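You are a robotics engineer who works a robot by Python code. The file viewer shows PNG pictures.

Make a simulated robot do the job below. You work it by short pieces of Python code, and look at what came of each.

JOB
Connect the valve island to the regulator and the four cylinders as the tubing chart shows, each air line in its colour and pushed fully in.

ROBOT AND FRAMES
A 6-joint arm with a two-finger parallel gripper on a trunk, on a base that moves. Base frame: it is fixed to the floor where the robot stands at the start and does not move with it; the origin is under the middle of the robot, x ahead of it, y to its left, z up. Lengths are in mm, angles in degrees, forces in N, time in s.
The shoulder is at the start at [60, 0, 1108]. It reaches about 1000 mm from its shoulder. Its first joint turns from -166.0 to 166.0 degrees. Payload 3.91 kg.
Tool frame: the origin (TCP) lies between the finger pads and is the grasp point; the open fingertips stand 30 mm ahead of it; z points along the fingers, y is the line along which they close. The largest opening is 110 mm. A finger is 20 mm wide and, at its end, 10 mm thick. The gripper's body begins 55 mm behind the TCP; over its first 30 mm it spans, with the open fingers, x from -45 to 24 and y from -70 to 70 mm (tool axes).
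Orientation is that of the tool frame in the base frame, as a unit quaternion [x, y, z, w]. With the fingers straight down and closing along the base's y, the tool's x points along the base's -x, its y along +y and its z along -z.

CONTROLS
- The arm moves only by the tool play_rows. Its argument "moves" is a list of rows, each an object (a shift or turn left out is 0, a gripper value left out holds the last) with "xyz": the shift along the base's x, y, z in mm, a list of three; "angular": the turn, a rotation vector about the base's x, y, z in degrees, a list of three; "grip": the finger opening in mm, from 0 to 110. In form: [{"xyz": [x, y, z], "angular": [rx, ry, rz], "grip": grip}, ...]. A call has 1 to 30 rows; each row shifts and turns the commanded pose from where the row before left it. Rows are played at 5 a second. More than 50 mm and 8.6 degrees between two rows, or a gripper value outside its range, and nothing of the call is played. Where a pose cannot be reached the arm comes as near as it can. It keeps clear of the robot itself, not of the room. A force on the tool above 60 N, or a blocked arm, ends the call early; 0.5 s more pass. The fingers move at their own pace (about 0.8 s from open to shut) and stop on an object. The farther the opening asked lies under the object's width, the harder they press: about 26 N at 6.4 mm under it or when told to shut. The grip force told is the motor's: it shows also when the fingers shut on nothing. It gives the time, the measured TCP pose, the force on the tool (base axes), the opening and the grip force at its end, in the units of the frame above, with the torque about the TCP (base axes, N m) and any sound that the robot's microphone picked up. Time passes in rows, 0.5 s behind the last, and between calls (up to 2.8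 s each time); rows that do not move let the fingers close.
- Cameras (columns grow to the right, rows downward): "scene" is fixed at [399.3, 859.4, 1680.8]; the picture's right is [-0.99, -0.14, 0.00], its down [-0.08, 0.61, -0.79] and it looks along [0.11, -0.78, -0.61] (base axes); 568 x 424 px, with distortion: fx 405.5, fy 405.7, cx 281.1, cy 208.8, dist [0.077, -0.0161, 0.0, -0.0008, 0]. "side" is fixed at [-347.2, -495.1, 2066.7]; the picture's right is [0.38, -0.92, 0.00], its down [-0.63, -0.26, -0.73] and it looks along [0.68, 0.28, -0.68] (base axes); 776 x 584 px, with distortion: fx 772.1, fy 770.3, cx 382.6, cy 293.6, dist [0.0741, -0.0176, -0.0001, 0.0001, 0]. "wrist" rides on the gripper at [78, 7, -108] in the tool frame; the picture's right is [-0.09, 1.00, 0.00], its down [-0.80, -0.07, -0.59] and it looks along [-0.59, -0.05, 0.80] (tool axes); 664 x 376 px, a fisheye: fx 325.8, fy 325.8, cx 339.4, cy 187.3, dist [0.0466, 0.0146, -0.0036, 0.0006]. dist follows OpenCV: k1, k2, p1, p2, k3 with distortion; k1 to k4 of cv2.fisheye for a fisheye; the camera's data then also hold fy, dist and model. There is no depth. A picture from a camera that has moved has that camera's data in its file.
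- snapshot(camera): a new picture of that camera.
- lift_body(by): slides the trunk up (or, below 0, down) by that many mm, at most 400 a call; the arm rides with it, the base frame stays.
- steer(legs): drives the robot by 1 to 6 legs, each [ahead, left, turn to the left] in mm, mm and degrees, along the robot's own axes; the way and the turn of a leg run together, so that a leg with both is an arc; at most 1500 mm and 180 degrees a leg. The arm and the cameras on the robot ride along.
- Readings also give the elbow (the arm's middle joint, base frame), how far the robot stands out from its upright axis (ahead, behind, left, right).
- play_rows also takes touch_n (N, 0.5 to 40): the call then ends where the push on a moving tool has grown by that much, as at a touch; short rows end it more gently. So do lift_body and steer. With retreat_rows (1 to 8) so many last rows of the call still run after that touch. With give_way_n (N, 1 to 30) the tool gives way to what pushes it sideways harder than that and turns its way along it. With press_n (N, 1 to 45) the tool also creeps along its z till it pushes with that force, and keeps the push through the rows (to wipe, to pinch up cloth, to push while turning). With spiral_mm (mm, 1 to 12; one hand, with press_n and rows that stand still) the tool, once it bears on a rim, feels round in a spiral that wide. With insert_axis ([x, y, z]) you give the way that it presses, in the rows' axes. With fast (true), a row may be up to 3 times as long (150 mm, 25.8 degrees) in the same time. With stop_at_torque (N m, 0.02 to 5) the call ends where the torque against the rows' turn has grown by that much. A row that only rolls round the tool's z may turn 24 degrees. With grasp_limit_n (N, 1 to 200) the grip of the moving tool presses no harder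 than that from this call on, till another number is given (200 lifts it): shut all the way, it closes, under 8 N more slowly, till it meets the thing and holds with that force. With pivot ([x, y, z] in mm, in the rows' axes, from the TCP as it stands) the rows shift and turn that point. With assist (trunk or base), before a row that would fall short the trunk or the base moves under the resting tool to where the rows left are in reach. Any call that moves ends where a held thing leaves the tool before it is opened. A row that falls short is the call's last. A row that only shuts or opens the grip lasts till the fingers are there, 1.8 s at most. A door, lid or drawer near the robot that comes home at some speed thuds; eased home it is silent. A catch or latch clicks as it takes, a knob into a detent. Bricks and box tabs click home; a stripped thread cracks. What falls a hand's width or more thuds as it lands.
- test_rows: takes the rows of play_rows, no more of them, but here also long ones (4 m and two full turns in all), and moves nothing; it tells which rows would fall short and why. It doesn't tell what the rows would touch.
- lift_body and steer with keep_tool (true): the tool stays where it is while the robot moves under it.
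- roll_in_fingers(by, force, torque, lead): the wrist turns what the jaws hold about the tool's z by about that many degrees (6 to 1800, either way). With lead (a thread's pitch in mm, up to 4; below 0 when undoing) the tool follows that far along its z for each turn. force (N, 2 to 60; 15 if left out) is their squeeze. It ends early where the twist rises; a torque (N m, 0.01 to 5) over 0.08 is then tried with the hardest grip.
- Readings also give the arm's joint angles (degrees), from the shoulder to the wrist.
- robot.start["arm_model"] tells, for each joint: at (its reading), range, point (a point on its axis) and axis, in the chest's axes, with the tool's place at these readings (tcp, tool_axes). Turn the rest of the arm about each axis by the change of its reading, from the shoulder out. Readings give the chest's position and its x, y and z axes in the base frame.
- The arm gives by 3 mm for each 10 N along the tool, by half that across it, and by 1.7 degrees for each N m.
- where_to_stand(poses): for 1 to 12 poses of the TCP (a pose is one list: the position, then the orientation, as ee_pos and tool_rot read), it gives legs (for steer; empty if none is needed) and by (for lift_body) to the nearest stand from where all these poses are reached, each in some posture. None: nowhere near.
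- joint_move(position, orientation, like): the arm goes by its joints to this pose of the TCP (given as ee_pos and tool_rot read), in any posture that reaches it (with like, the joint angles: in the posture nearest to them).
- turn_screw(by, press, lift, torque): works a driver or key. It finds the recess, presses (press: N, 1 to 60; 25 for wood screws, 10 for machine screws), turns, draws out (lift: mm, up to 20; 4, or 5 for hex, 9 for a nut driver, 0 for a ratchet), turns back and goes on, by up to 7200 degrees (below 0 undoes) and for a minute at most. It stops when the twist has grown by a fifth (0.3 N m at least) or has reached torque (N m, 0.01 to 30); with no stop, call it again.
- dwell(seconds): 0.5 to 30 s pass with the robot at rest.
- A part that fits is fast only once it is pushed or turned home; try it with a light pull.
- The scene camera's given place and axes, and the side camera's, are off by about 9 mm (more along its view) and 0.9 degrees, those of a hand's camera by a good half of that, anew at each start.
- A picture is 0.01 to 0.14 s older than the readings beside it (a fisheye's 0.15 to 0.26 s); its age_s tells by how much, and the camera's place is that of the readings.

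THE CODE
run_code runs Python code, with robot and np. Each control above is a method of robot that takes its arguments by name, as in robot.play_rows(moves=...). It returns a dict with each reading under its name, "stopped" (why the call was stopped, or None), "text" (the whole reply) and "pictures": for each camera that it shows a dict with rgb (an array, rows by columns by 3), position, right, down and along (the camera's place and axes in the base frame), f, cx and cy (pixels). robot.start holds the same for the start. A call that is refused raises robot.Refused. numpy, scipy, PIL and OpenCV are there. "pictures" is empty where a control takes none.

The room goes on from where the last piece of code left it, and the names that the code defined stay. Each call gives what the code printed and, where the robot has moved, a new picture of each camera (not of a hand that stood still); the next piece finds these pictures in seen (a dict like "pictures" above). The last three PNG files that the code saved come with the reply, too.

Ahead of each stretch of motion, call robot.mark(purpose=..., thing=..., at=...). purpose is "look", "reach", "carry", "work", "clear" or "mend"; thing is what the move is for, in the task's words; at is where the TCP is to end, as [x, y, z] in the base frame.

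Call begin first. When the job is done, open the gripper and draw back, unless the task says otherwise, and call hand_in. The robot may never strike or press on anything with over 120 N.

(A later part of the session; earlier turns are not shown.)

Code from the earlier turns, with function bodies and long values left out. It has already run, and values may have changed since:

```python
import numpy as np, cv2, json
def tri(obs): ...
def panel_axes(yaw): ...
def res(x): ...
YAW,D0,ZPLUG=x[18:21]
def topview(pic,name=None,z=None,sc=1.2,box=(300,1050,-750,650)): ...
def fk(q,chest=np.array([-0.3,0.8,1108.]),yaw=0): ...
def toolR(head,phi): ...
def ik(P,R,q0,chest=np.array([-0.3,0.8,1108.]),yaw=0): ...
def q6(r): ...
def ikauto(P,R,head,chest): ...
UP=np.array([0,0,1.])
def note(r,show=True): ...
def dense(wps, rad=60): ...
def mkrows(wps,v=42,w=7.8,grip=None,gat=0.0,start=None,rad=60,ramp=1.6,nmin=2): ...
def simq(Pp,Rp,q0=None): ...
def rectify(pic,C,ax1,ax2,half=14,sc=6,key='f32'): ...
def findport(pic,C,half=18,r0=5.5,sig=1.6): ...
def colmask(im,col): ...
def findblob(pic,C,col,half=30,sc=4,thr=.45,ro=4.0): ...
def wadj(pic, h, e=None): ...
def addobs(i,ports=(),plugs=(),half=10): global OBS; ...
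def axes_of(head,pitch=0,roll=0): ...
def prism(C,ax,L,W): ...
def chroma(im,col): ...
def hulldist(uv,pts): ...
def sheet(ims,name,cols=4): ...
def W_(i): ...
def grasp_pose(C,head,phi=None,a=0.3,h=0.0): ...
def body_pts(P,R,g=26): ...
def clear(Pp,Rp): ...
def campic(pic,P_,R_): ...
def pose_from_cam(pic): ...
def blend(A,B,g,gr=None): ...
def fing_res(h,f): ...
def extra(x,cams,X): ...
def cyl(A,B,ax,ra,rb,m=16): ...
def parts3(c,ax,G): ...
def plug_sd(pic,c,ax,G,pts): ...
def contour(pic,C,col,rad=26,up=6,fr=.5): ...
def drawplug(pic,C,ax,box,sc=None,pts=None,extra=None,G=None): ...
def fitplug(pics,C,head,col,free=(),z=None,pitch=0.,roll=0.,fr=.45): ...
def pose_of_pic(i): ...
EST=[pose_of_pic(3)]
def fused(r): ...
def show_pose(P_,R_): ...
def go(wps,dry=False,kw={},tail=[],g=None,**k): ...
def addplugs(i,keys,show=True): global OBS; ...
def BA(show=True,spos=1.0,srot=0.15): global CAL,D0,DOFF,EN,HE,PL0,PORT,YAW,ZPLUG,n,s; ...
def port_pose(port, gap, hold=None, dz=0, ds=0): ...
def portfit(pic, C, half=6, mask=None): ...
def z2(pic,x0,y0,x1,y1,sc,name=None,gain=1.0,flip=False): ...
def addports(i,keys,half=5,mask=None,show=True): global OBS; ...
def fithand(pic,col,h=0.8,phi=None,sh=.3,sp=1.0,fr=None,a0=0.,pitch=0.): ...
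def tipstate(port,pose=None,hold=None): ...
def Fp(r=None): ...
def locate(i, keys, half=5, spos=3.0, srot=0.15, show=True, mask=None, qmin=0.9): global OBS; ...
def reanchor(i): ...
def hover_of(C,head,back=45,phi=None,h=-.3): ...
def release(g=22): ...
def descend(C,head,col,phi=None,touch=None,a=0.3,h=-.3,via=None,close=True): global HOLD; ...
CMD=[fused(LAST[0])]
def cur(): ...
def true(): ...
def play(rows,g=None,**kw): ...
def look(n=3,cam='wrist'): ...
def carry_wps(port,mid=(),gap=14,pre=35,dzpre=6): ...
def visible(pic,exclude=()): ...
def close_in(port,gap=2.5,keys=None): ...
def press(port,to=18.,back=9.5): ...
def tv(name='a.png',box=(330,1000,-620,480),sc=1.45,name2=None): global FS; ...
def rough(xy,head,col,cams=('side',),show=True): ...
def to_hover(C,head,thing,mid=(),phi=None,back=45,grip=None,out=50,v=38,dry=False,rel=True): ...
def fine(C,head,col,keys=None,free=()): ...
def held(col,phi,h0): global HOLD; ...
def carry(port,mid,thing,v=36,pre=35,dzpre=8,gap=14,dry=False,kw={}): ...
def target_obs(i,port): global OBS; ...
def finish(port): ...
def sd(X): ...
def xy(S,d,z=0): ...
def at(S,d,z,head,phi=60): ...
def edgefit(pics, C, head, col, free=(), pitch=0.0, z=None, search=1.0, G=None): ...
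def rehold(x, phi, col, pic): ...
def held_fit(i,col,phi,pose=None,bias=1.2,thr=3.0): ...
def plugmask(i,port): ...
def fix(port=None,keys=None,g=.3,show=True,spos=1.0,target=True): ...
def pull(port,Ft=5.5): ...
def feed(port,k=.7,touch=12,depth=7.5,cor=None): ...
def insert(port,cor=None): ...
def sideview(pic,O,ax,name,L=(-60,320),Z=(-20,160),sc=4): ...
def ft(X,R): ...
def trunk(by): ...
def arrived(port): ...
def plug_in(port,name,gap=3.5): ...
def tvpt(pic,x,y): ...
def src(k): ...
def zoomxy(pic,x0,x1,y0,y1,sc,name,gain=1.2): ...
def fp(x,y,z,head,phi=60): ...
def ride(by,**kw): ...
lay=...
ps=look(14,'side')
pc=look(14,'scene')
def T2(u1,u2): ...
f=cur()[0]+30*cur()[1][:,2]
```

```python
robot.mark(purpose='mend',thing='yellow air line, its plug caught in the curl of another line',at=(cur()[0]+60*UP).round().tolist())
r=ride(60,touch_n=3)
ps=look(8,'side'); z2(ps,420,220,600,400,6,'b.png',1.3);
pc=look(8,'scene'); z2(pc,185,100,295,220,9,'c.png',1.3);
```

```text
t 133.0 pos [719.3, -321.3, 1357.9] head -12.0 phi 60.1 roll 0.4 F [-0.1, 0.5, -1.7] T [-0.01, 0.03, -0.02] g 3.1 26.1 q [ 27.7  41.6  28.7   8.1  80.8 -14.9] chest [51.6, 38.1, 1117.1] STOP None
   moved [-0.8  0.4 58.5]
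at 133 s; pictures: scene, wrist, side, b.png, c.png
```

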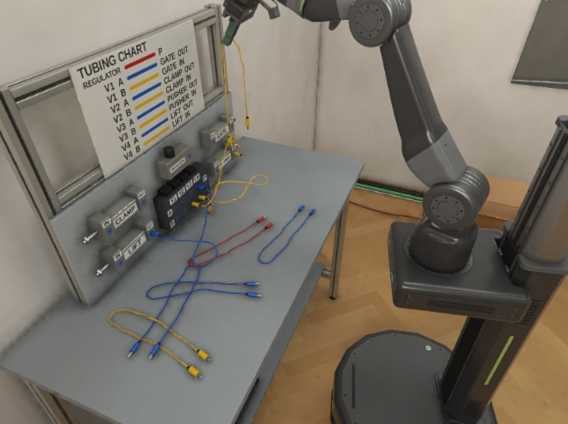

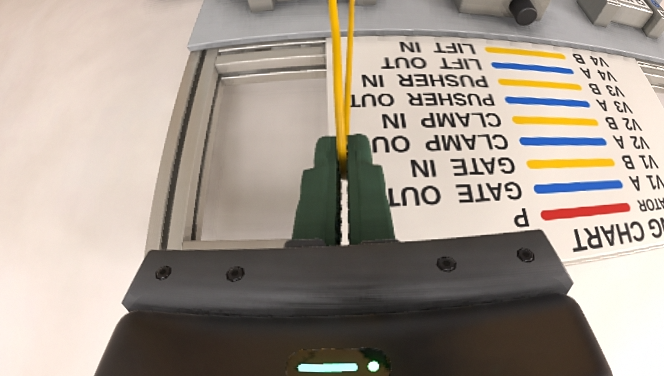

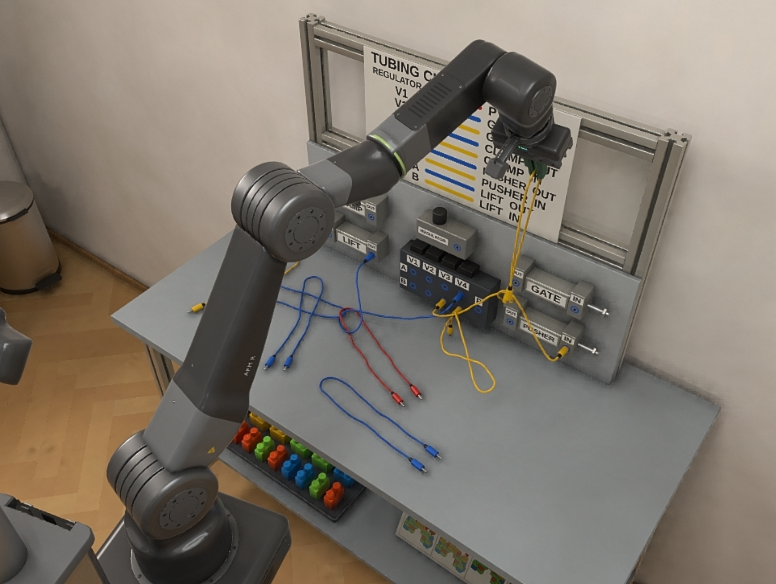

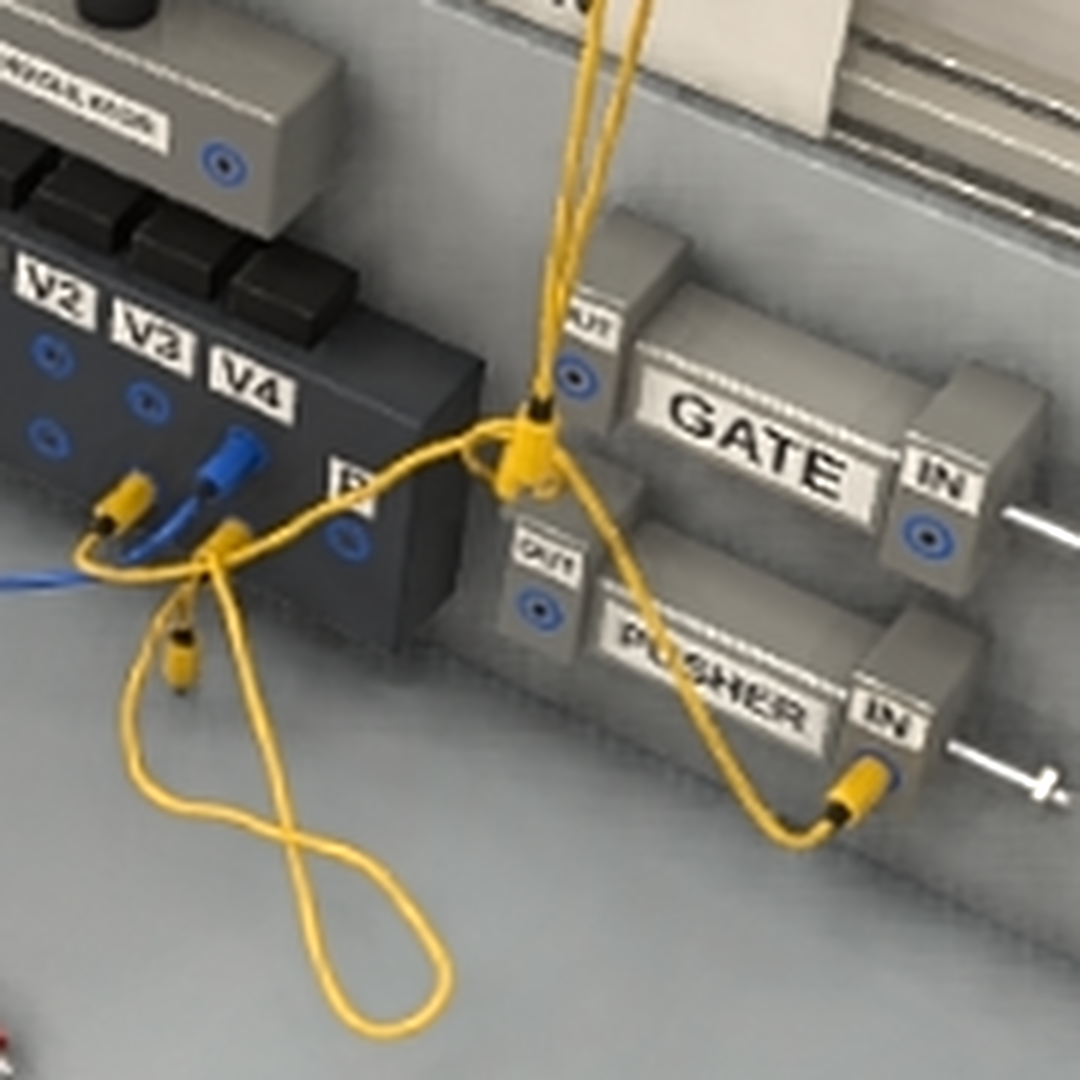

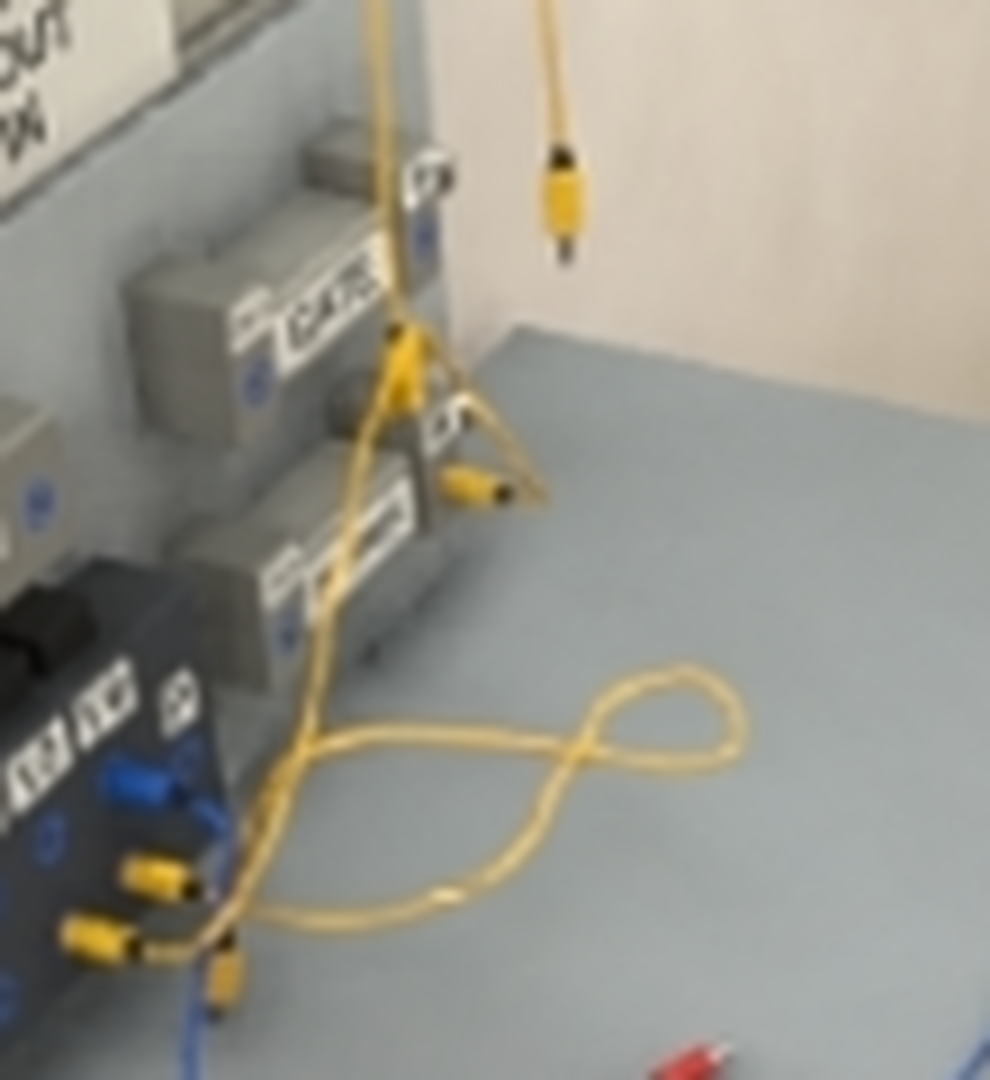

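```python
ps=look(14,'side'); z2(ps,485,275,530,315,22,'b.png',1.2);
pc=look(14,'scene'); z2(pc,212,120,252,160,24,'c.png',1.3);
```

```text
at 133 s; pictures: b.png, c.png
```

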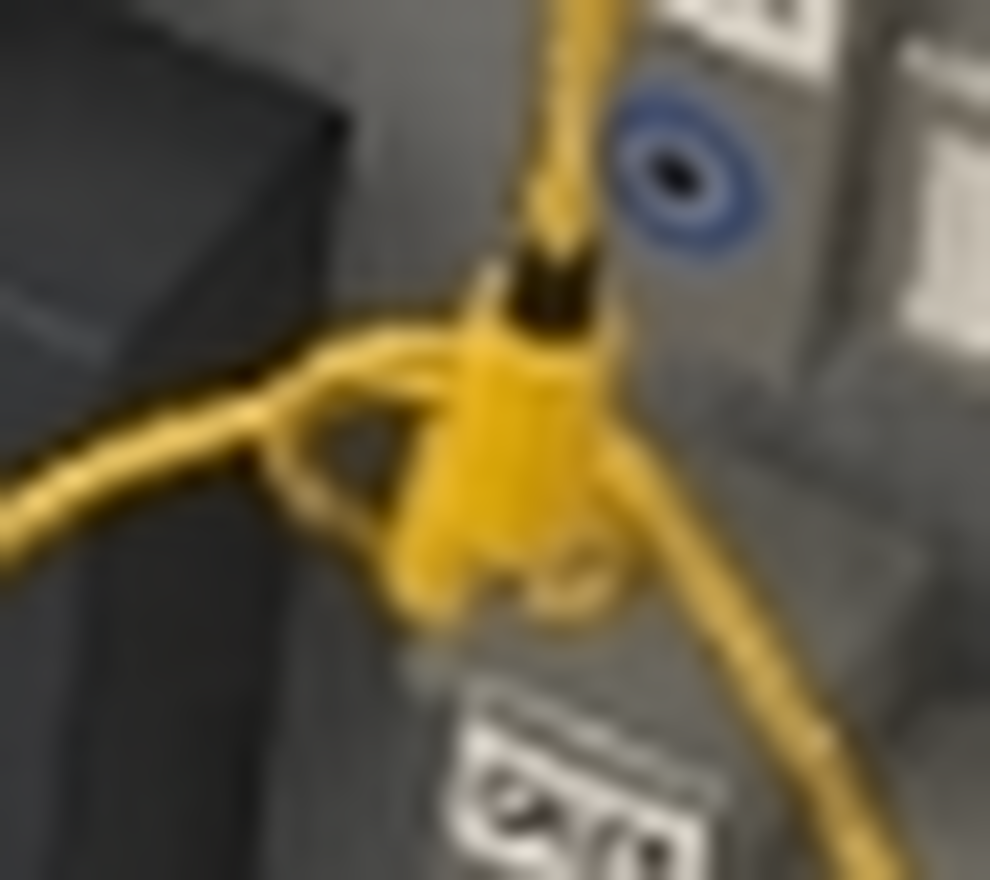

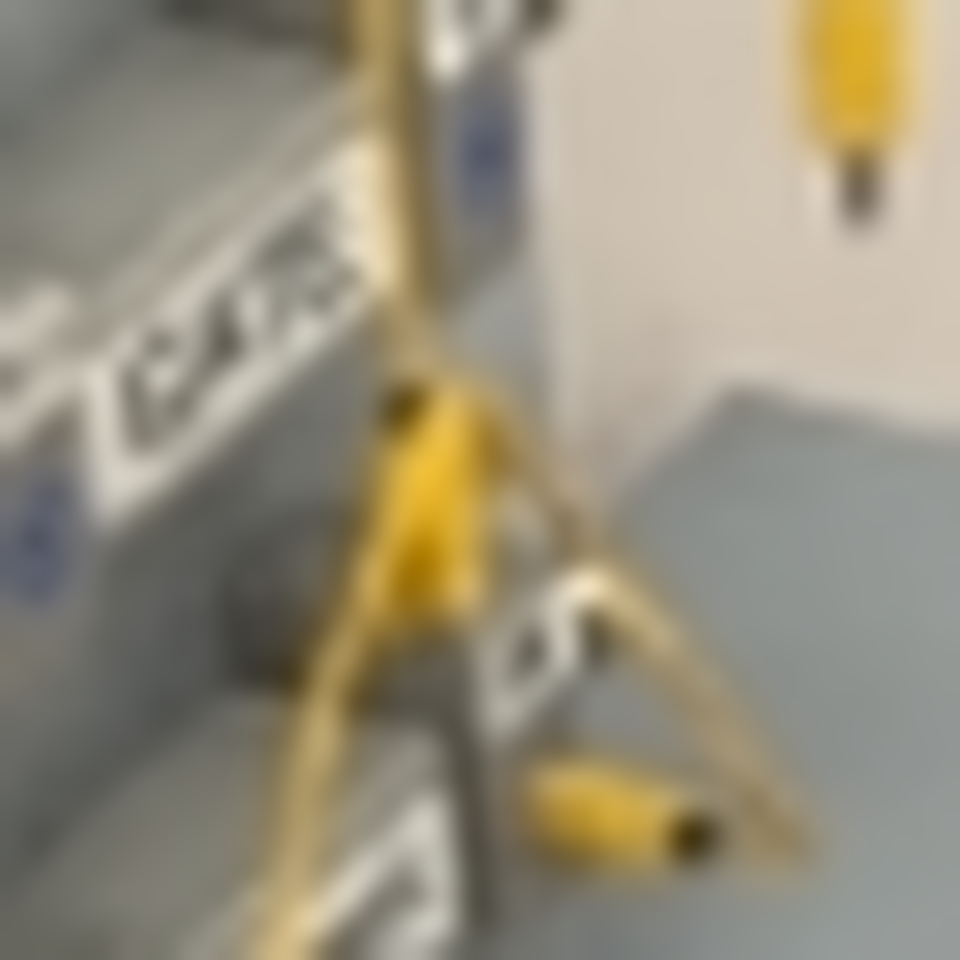

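```python
P_,R_=cur()
wp=[(P_+np.array([4,-4,26.]),R_)]
go(wp,dry=True,v=5)
r=go(wp,v=5,kw=dict(touch_n=3),tail=[{},{},{}])
ps=look(8,'side'); z2(ps,420,220,600,400,6,'b.png',1.3);
pc=look(8,'scene'); z2(pc,185,100,295,220,9,'c.png',1.3);
```

```text
7 rows; q min [ 28.  41.  21.   8.  80. -15.   0.] max [ 28.  44.  29.   8.  86. -14.   0.] end [ 28.  44.  21.   8.  86. -14.   0.] dq [0. 0. 2. 0. 1. 0. 0.] clear of face plane 44, lowest 504.1 over table
t 135.6 pos [722.4, -323.8, 1384.6] head -12.1 phi 60.1 roll 0.3 F [0.1, -1.0, -0.4] T [0.01, 0.01, 0.03] g 3.4 26.4 q [ 27.9  43.7  20.9   8.1  86.4 -14.2] chest [51.6, 38.1, 1117.1] STOP None
    ['mean force: [-0.28, 0.14, -0.26]', "joints allow a turn about the tool's z of: [180.0, -150.0]"]
   read-cmd (n,s,z) [-1.3 -1.2  0.7] [-0.11  0.01 -0.03]
at 137 s; pictures: scene, wrist, side, b.png, c.png
```

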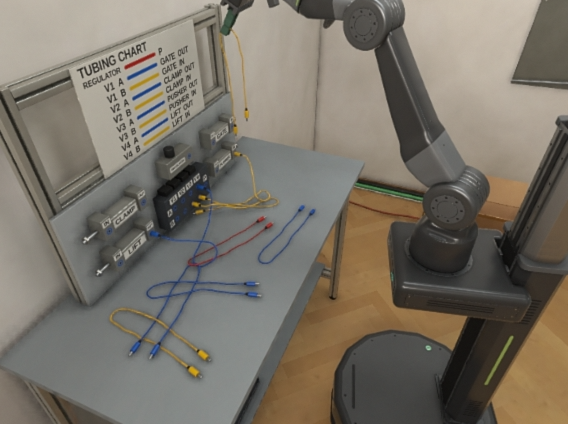

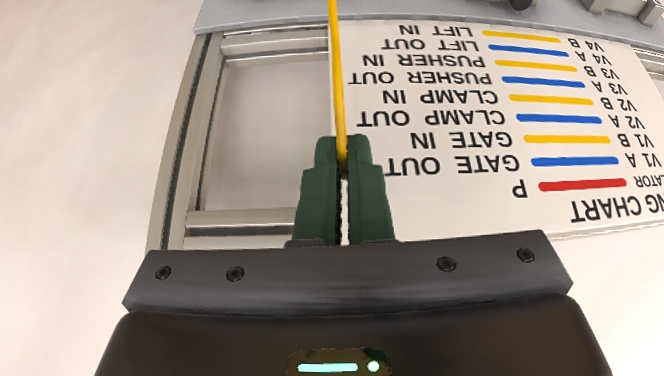

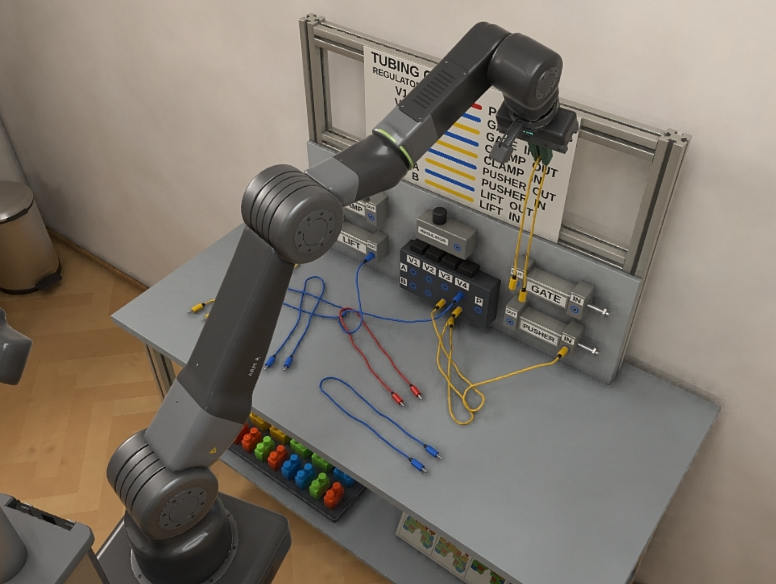

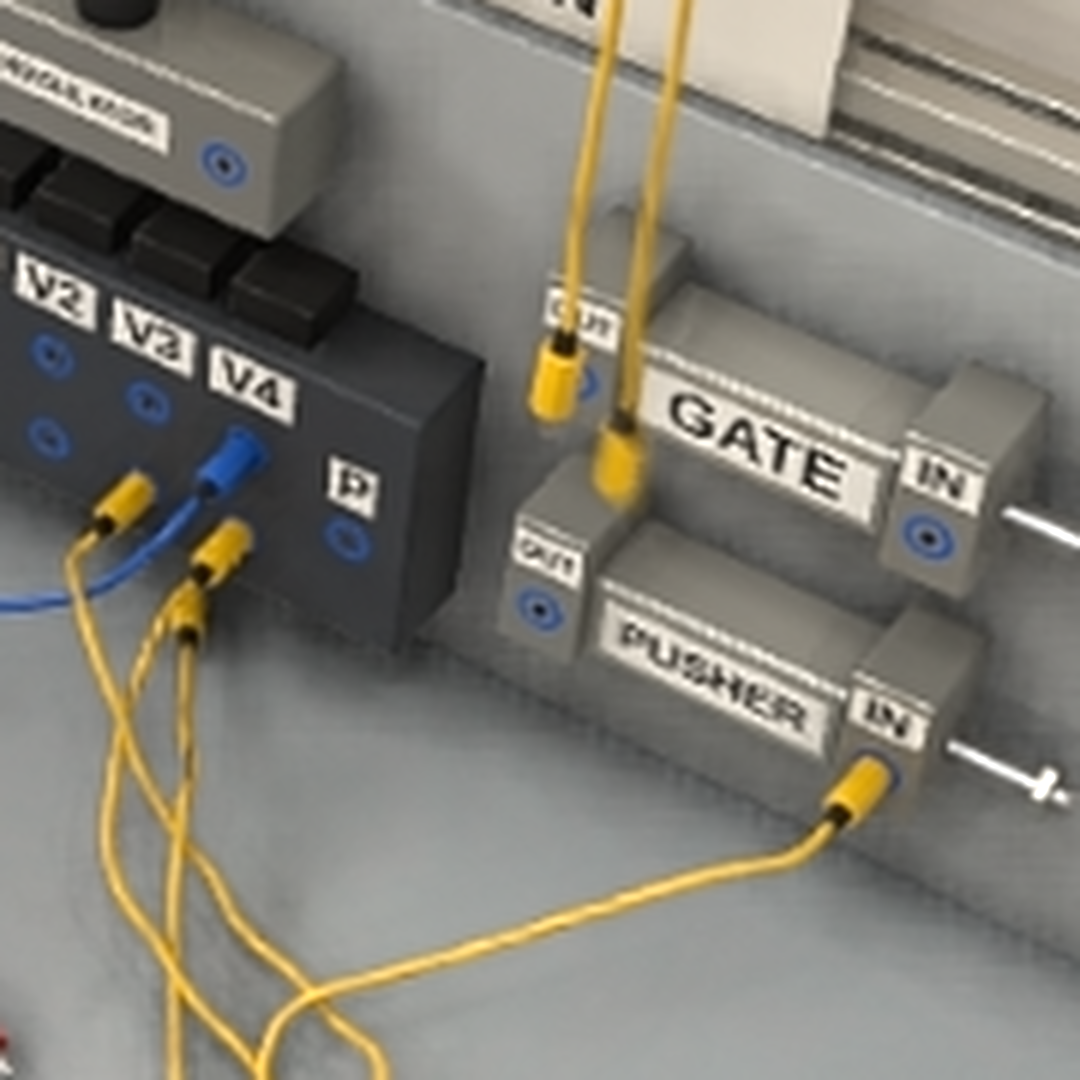

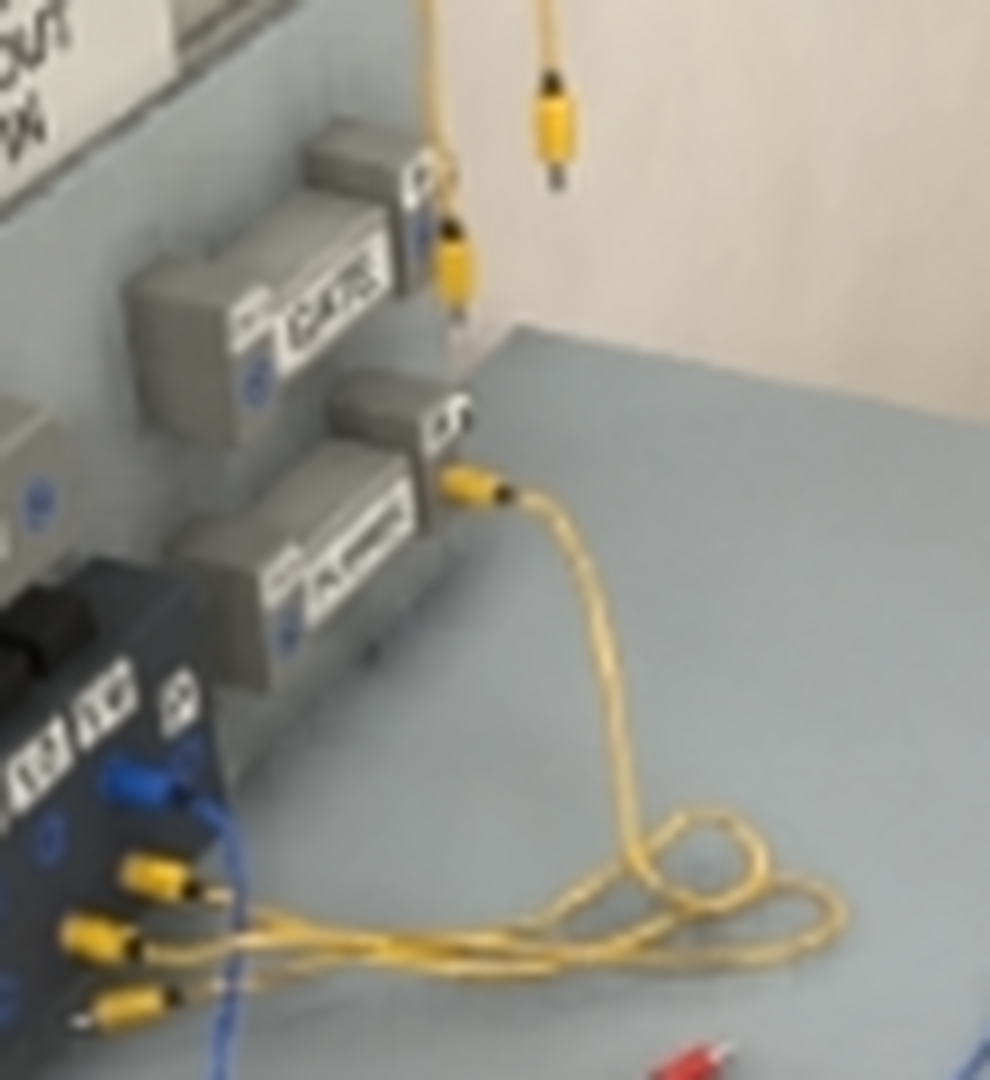

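```python
lay=[fp(665,-470,430,-65)+(70,),fp(640,-490,325,-82)+(30,),fp(605,-495,285,-82)+(40,),fp(525,-508,252,-82)+(60,),fp(428,-524,178,-82)+(60,),fp(366,-534,85,-82)+(40,),fp(355,-536,24,-82)]
rows,Pp,Rp=go(lay,dry=True,v=32,w=6)
print(robot.test_rows(moves=rows[:30])['text'][:600])
```

```text
28 rows; q min [  28.   42.   21. -115.    8.  -14.    0.] max [ 67.  60.  96.   8.  86. 129.   0.] end [  67.   60.   95. -115.    8.  129.    0.] dq [ 4.  3.  6. 23.  5. 20.  0.] clear of face plane 45, lowest 25.0 over table
every row is in reach
at 137 s; pictures: scene, wrist, side
```

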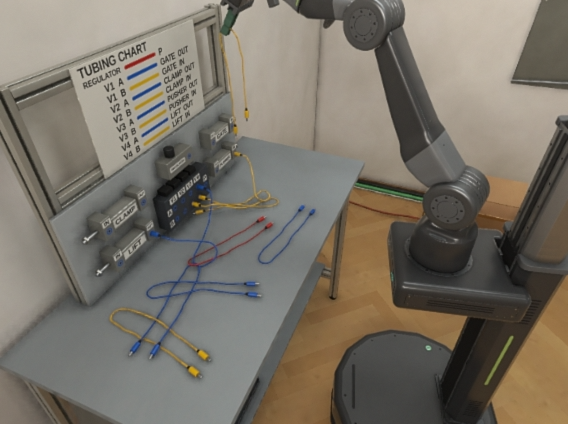

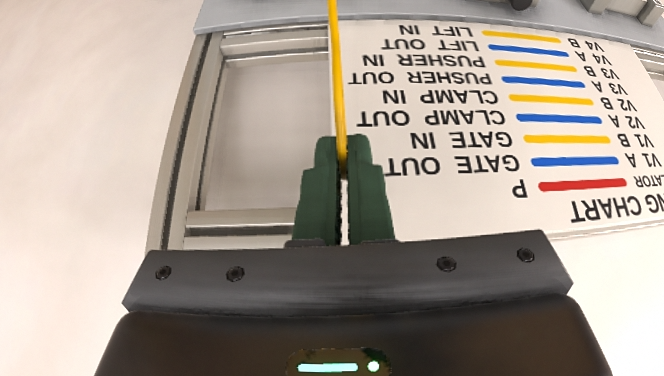

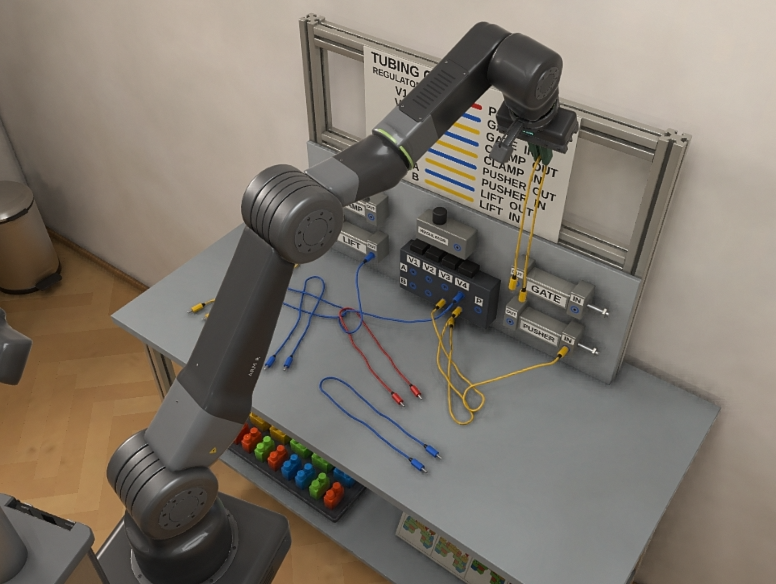

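```python
H60=dict(a=1.,h=0.,y=0.,phi=60,yaw=0.)
def qat(pose,cz,q0=None):
    ch=np.array([51.6,38.1,cz]); q,e=ik(pose[0],pose[1],np.array([10,50,70,0,40,0.]) if q0 is None else q0,ch,0); return q.round(0),round(float(e),1)
for cz in (1117,1037,980):
    print(cz)
    for p in ['V1B','V2B','LI','CI','GI','PO','P','REG','V1A']:
        print('  ',p,*qat(port_pose(p,5,H60),cz))
    for nm,po in [('lay60',fp(355,-536,24,-82)),('lay75',fp(355,-536,24,-82,75)),('y4b',fp(600,-495,0,10)),('y2',fp(740,-130,0,-10)),('b4',fp(470,-235,0,-110)),('red',fp(600,-150,0,-125))]:
        print('  ',nm,*qat(po,cz))
```

```text
1117
   V1B [  0.  64.  69. -23.  19.  35.] 0.0
   V2B [  4.  64.  70. -18.  18.  26.] 0.0
   LI [-19.  70.  49. -27.  38.  52.] 0.0
   CI [-19.  62.  46. -22.  49.  45.] 0.0
   GI [ 34.  58.  49.  13.  46. -26.] 0.0
   PO [ 23.  61.  62.   9.  27. -15.] 0.0
   P [16. 61. 66.  1. 22. -2.] 0.0
   REG [10. 49. 65. -4. 36.  8.] 0.0
   V1A [  0.  60.  69. -19.  23.  30.] 0.0
   lay60 [  67.   60.   95. -115.    8.  129.] 0.0
   lay75 [ 59.  60.  78. -12.  28.  33.] 0.0
   y4b [ 51.  73.  47.  35.  50. -82.] 0.0
   y2 [ 9. 63. 83. -7.  4.  8.] 0.0
   b4 [ 19.  59. 109. -69.  32. 157.] 0.0
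   red [  15.   64.   71. -213.  -61.  310.] 0.0
1037
   V1B [  0.  57.  68. -16.  27.  28.] 0.0
   V2B [  4.  56.  69. -13.  26.  21.] 0.0
   LI [-19.  64.  47. -23.  46.  47.] 0.0
   CI [-19.  58.  40. -19.  58.  41.] 0.0
   GI [ 34.  53.  44.  12.  55. -24.] 0.0
   PO [ 23.  55.  61.   7.  35. -13.] 0.0
   P [16. 54. 66.  1. 30. -1.] 0.0
   REG [10. 44. 60. -3. 46.  7.] 0.0
   V1A [  0.  53.  67. -14.  32.  25.] 0.0
   lay60 [ 60.  50.  95. -60.  13.  79.] 0.0
   lay75 [ 59.  52.  78. -10.  37.  30.] 0.0
   y4b [ 51.  66.  49.  32.  55. -78.] 0.0
   y2 [ 9. 54. 83. -2. 13.  3.] 0.0
   b4 [ 17.  48. 109. -54.  38. 141.] 0.0
   red [  4.  57.  81. -29.  62. 140.] 0.0
980
   V1B [  0.  52.  66. -13.  34.  24.] 0.0
   V2B [  4.  51.  67. -10.  33.  18.] 0.0
   LI [-19.  60.  44. -21.  52.  44.] 0.0
   CI [-19.  56.  34. -18.  65.  38.] 0.0
   GI [ 34.  51.  39.  11.  62. -22.] 0.0
   PO [ 23.  51.  59.   6.  41. -12.] 0.0
   P [16. 50. 64.  1. 37. -1.] 0.0
   REG [10. 42. 54. -3. 54.  6.] 0.0
   V1A [ -0.  49.  64. -12.  39.  22.] 0.0
   lay60 [ 58.  44.  92. -37.  20.  56.] 0.0
   lay75 [59. 47. 76. -9. 43. 29.] 0.0
   y4b [ 51.  61.  48.  31.  59. -75.] 0.0
   y2 [ 9. 48. 82. -2. 19.  2.] 0.0
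   b4 [  29.   39.   95. -221.  -49.  289.] 0.0
   red [  3.  51.  80. -27.  67. 137.] 0.0
at 137 s; pictures: none, as the robot has not moved
```

```python
lay=[fp(655,-470,415,-65)+(60,),fp(640,-490,325,-82)+(30,),fp(605,-495,285,-82)+(40,),fp(525,-508,252,-82,61)+(60,),fp(428,-524,178,-82,64)+(60,),fp(366,-534,85,-82,67)+(40,),fp(355,-536,24,-82,68)]
robot.mark(purpose='carry',thing='freed yellow air line, laid out on the table',at=lay[-1][0].round().tolist())
ride(-110)
go(lay,dry=True,v=32,w=6)
r=go(lay,v=32,w=6,tail=[{}])
w=look()
tv('a.png',(300,900,-700,50),1.8,'b.png')
```

```text
t 139.1 pos [723.2, -324.8, 1275.4] head -12.1 phi 60.1 roll 0.3 F [0.0, 0.1, -0.5] T [0.02, 0.0, 0.03] g 3.4 25.9 q [ 27.8  43.6  21.1   8.1  86.2 -14.2] chest [50.3, 39.2, 1007.9] STOP None
   moved [   0.1    0.2 -108.6]
27 rows; q min [ 28.  38.  21. -23.  29. -14.   0.] max [58. 49. 83.  8. 86. 50.  0.] end [ 58.  48.  83. -18.  29.  38.   0.] dq [2. 3. 8. 3. 5. 7. 0.] clear of face plane 45, lowest 26.3 over table
t 145.5 pos [352.2, -523.4, 881.4] head -81.9 phi 67.8 roll -0.0 F [-0.6, 0.4, 0.5] T [0.01, -0.04, -0.03] g 3.4 25.8 q [ 57.9  47.8  84.1 -18.7  29.   39. ] chest [49.5, 37.3, 1008.0] STOP None
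    ["joints allow a turn about the tool's z of: [130.0, -210.0]"]
   read-cmd (n,s,z) [-1.6 -1.1  0.9] [-0.16 -0.01  0.1 ]
pic 42
at 146 s; pictures: scene, wrist, side, a.png, b.png
```

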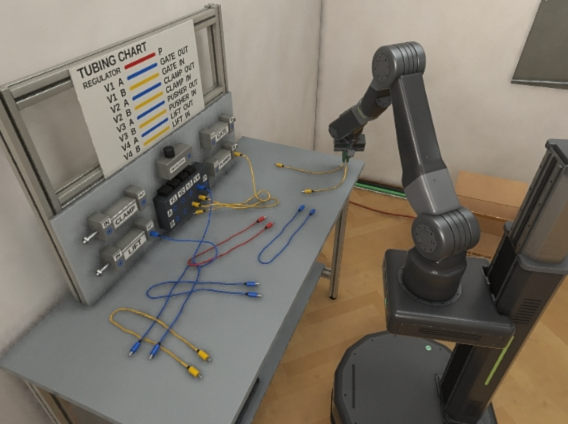

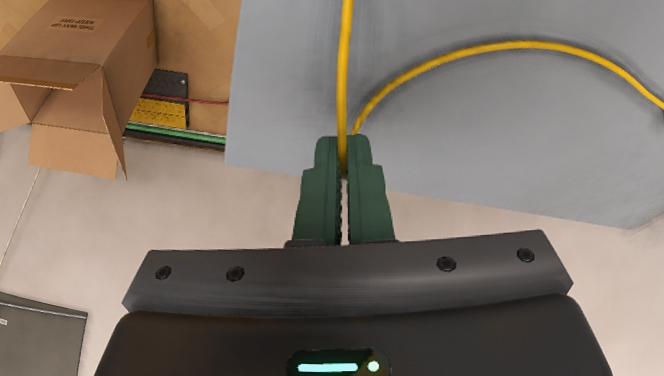

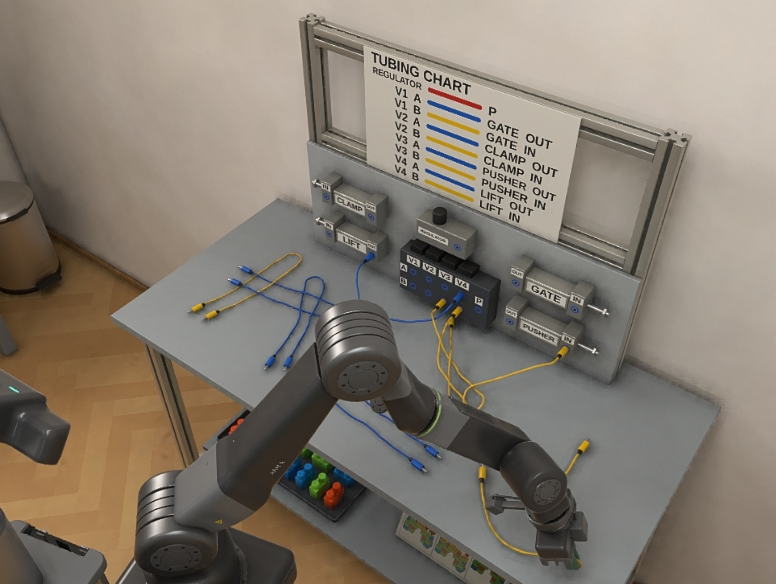

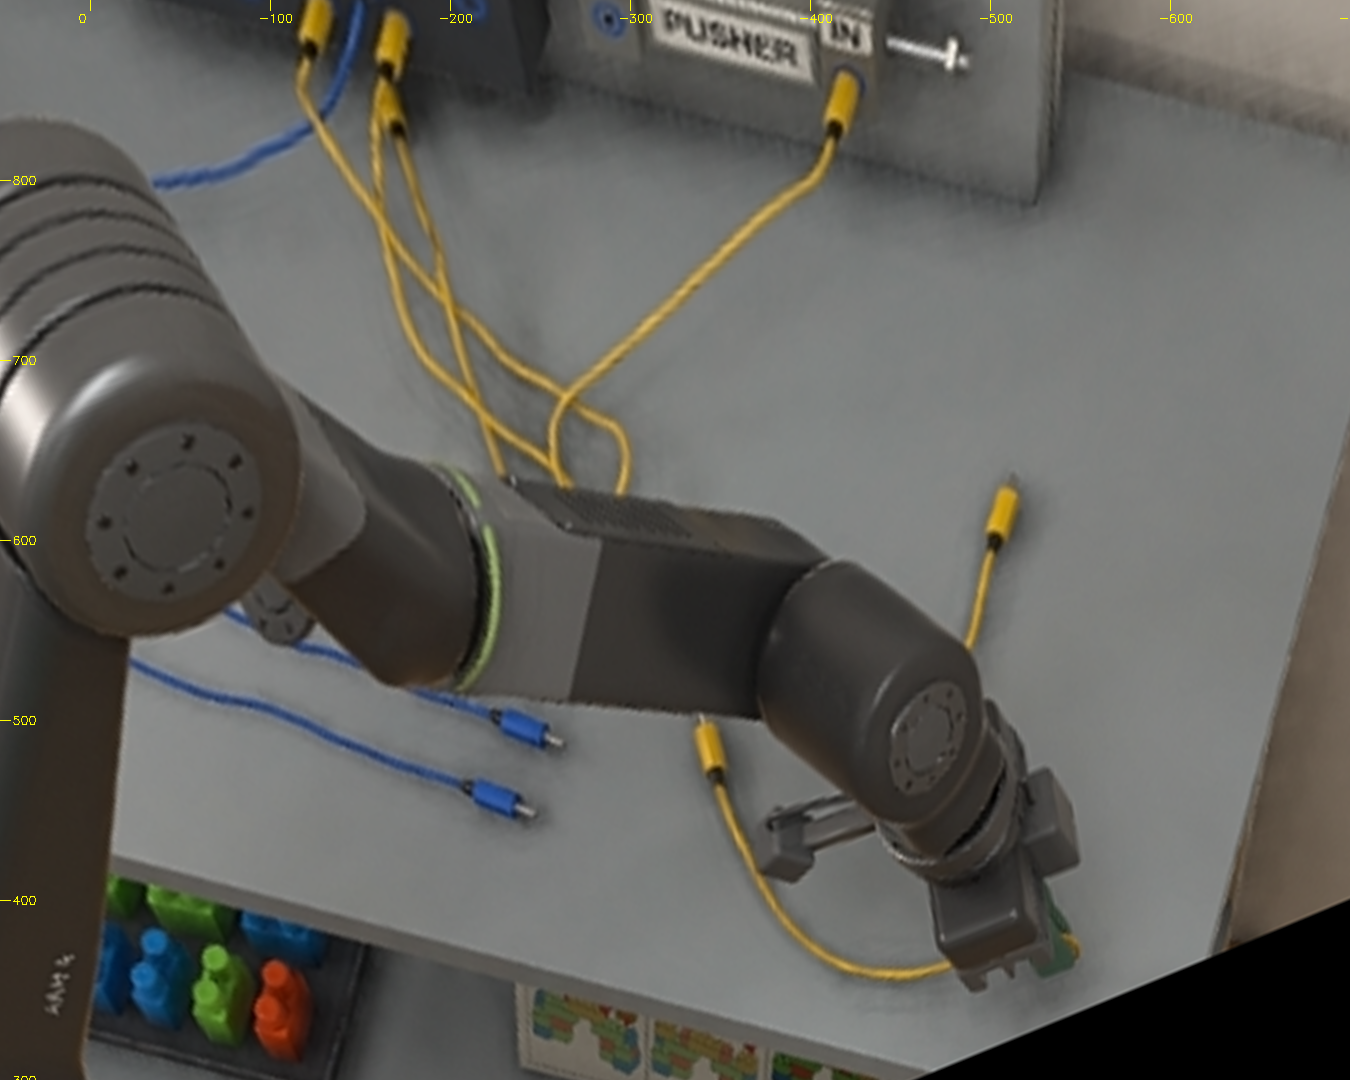

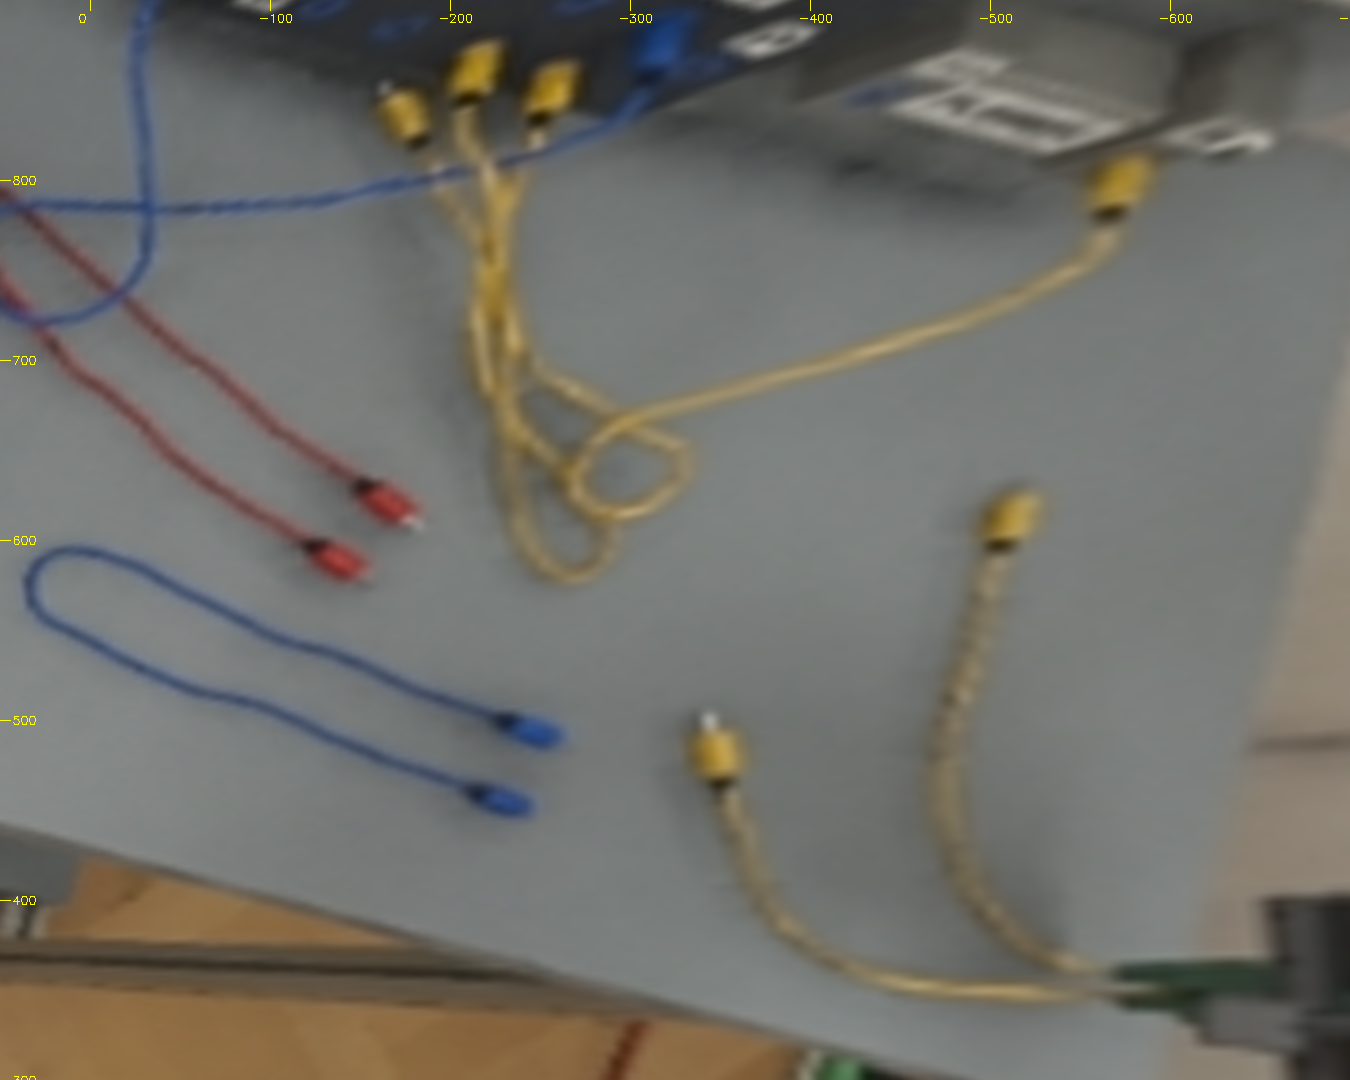

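```python
robot.mark(purpose='clear',thing='freed yellow air line',at=(cur()[0]-50*cur()[1][:,2]).round().tolist())
r=note(robot.play_rows(moves=[{'grip':22}]))
tv('a.png',(300,900,-700,50),1.2)
f=rough((615,-507),-15,'Y'); sheet(f['ims'],'b.png')
to_hover(f['C'],f['head'],'yellow air line end for GATE IN',dry=True,phi=60,mid=[fp(450,-520,110,-50,66)+(60,)])
```

```text
t 146.5 pos [351.9, -523.3, 881.9] head -81.9 phi 67.8 roll -0.1 F [-0.8, 0.1, -0.6] T [0.01, 0.01, -0.02] g 22.0 0.1 q [ 57.9  47.7  84.  -18.6  29.1  38.9] chest [49.4, 37.4, 1008.0] STOP None
    ['mean force: [-0.07, 0.1, -0.36]', "joints allow a turn about the tool's z of: [130.0, -210.0]"]
rough [ 609.2 -504.5  828.6] -18.8 0.46
12 rows; q min [ 48.  42.  61. -18.  29. -43.   0.] max [58. 55. 85. 22. 40. 39.  0.] end [ 48.  55.  61.  22.  39. -43.   0.] dq [ 1.  4.  3.  5.  3. 10.  0.] clear of face plane 145, lowest 26.4 over table
at 147 s; pictures: scene, wrist, side, a.png, b.png
```

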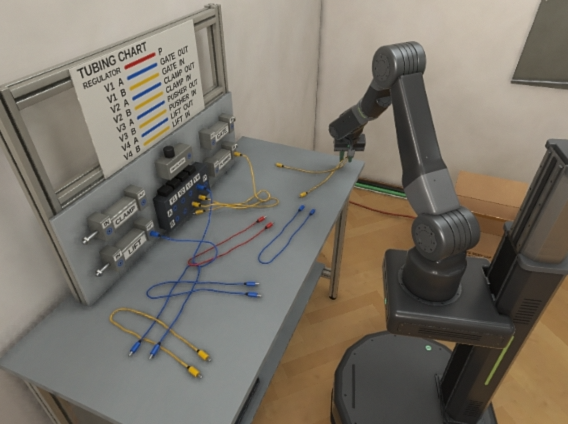

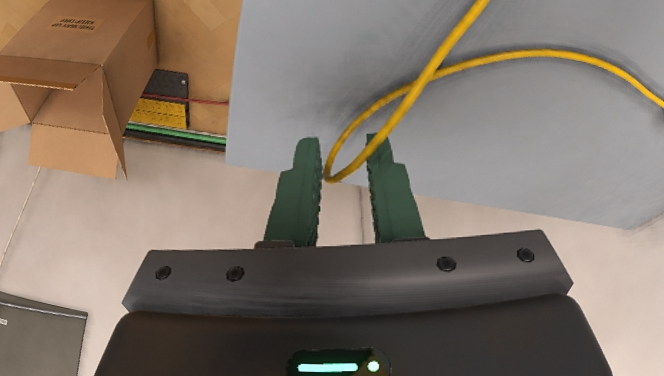

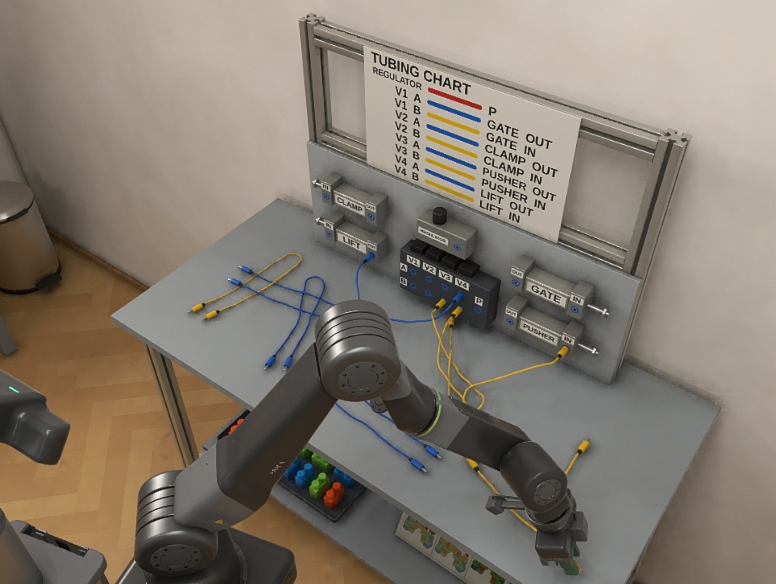

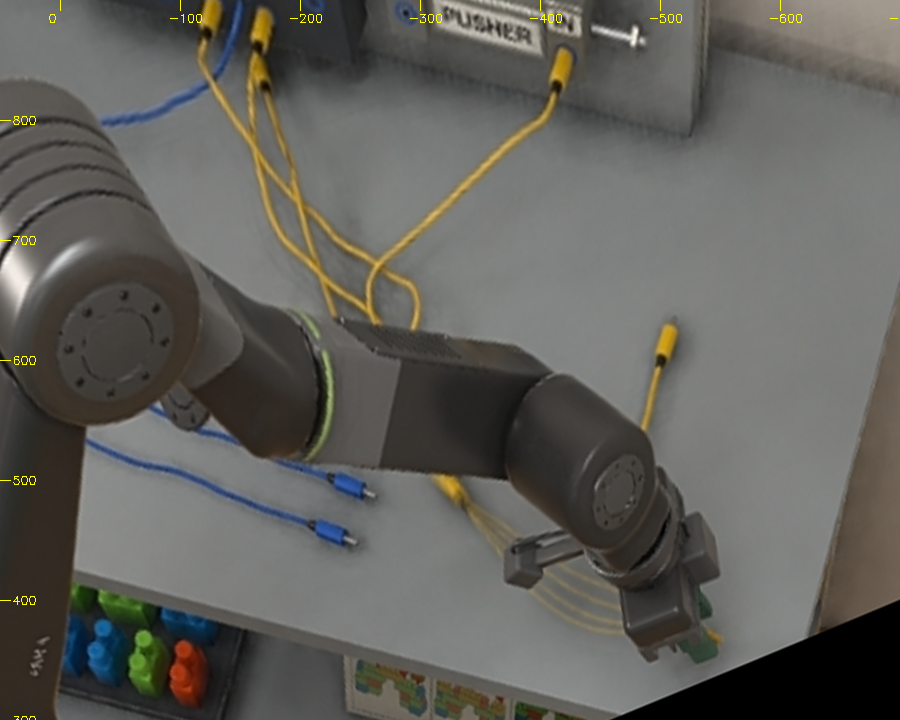

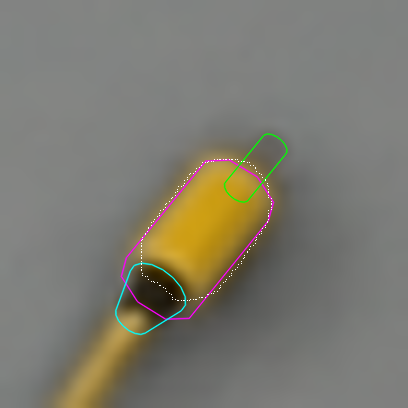

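```python
C=f['C']; hd=f['head']
w=to_hover(C,hd,'yellow air line end for GATE IN',phi=60,mid=[fp(450,-520,115,-50,66)+(60,)],rel=False,out=60,v=34)
f=fine(C,hd,'Y')
tv('b.png',(300,900,-700,50),1.2,'c.png')
```

```text
12 rows; q min [ 48.  41.  61. -18.  29. -43.   0.] max [58. 55. 85. 22. 40. 39.  0.] end [ 48.  55.  61.  22.  39. -43.   0.] dq [ 1.  4.  3.  5.  3. 10.  0.] clear of face plane 145, lowest 26.4 over table
t 150.6 pos [574.3, -494.8, 892.5] head -19.2 phi 60.1 roll -0.1 F [0.3, 0.4, -0.3] T [0.03, -0.01, -0.02] g 22.0 0.1 q [ 48.1  55.1  60.6  22.2  39.5 -43.1] chest [50.0, 37.4, 1008.0] STOP None
    ["joints allow a turn about the tool's z of: [210.0, -130.0]"]
   read-cmd (n,s,z) [ 0.9  2.1 -0.8] [-0.07  0.16 -0.4 ]
pic 43
  GO ds -0.69 dz -0.41 q 0.98;  PO ds -0.72 dz -0.81 q 0.97;
  e [ 0.49 -0.02  0.34] [ 0.01 -0.04 -0.04] rms 0.24 pos [ 574.7 -494.5  893.1] head -19.2 phi 60.1 roll -0.1
fine [ 609.8 -511.7   -9. ] rms 0.34 moved [ 0.6 -7.2  0. ]
at 151 s; pictures: scene, wrist, side, a.png, b.png, c.png
```

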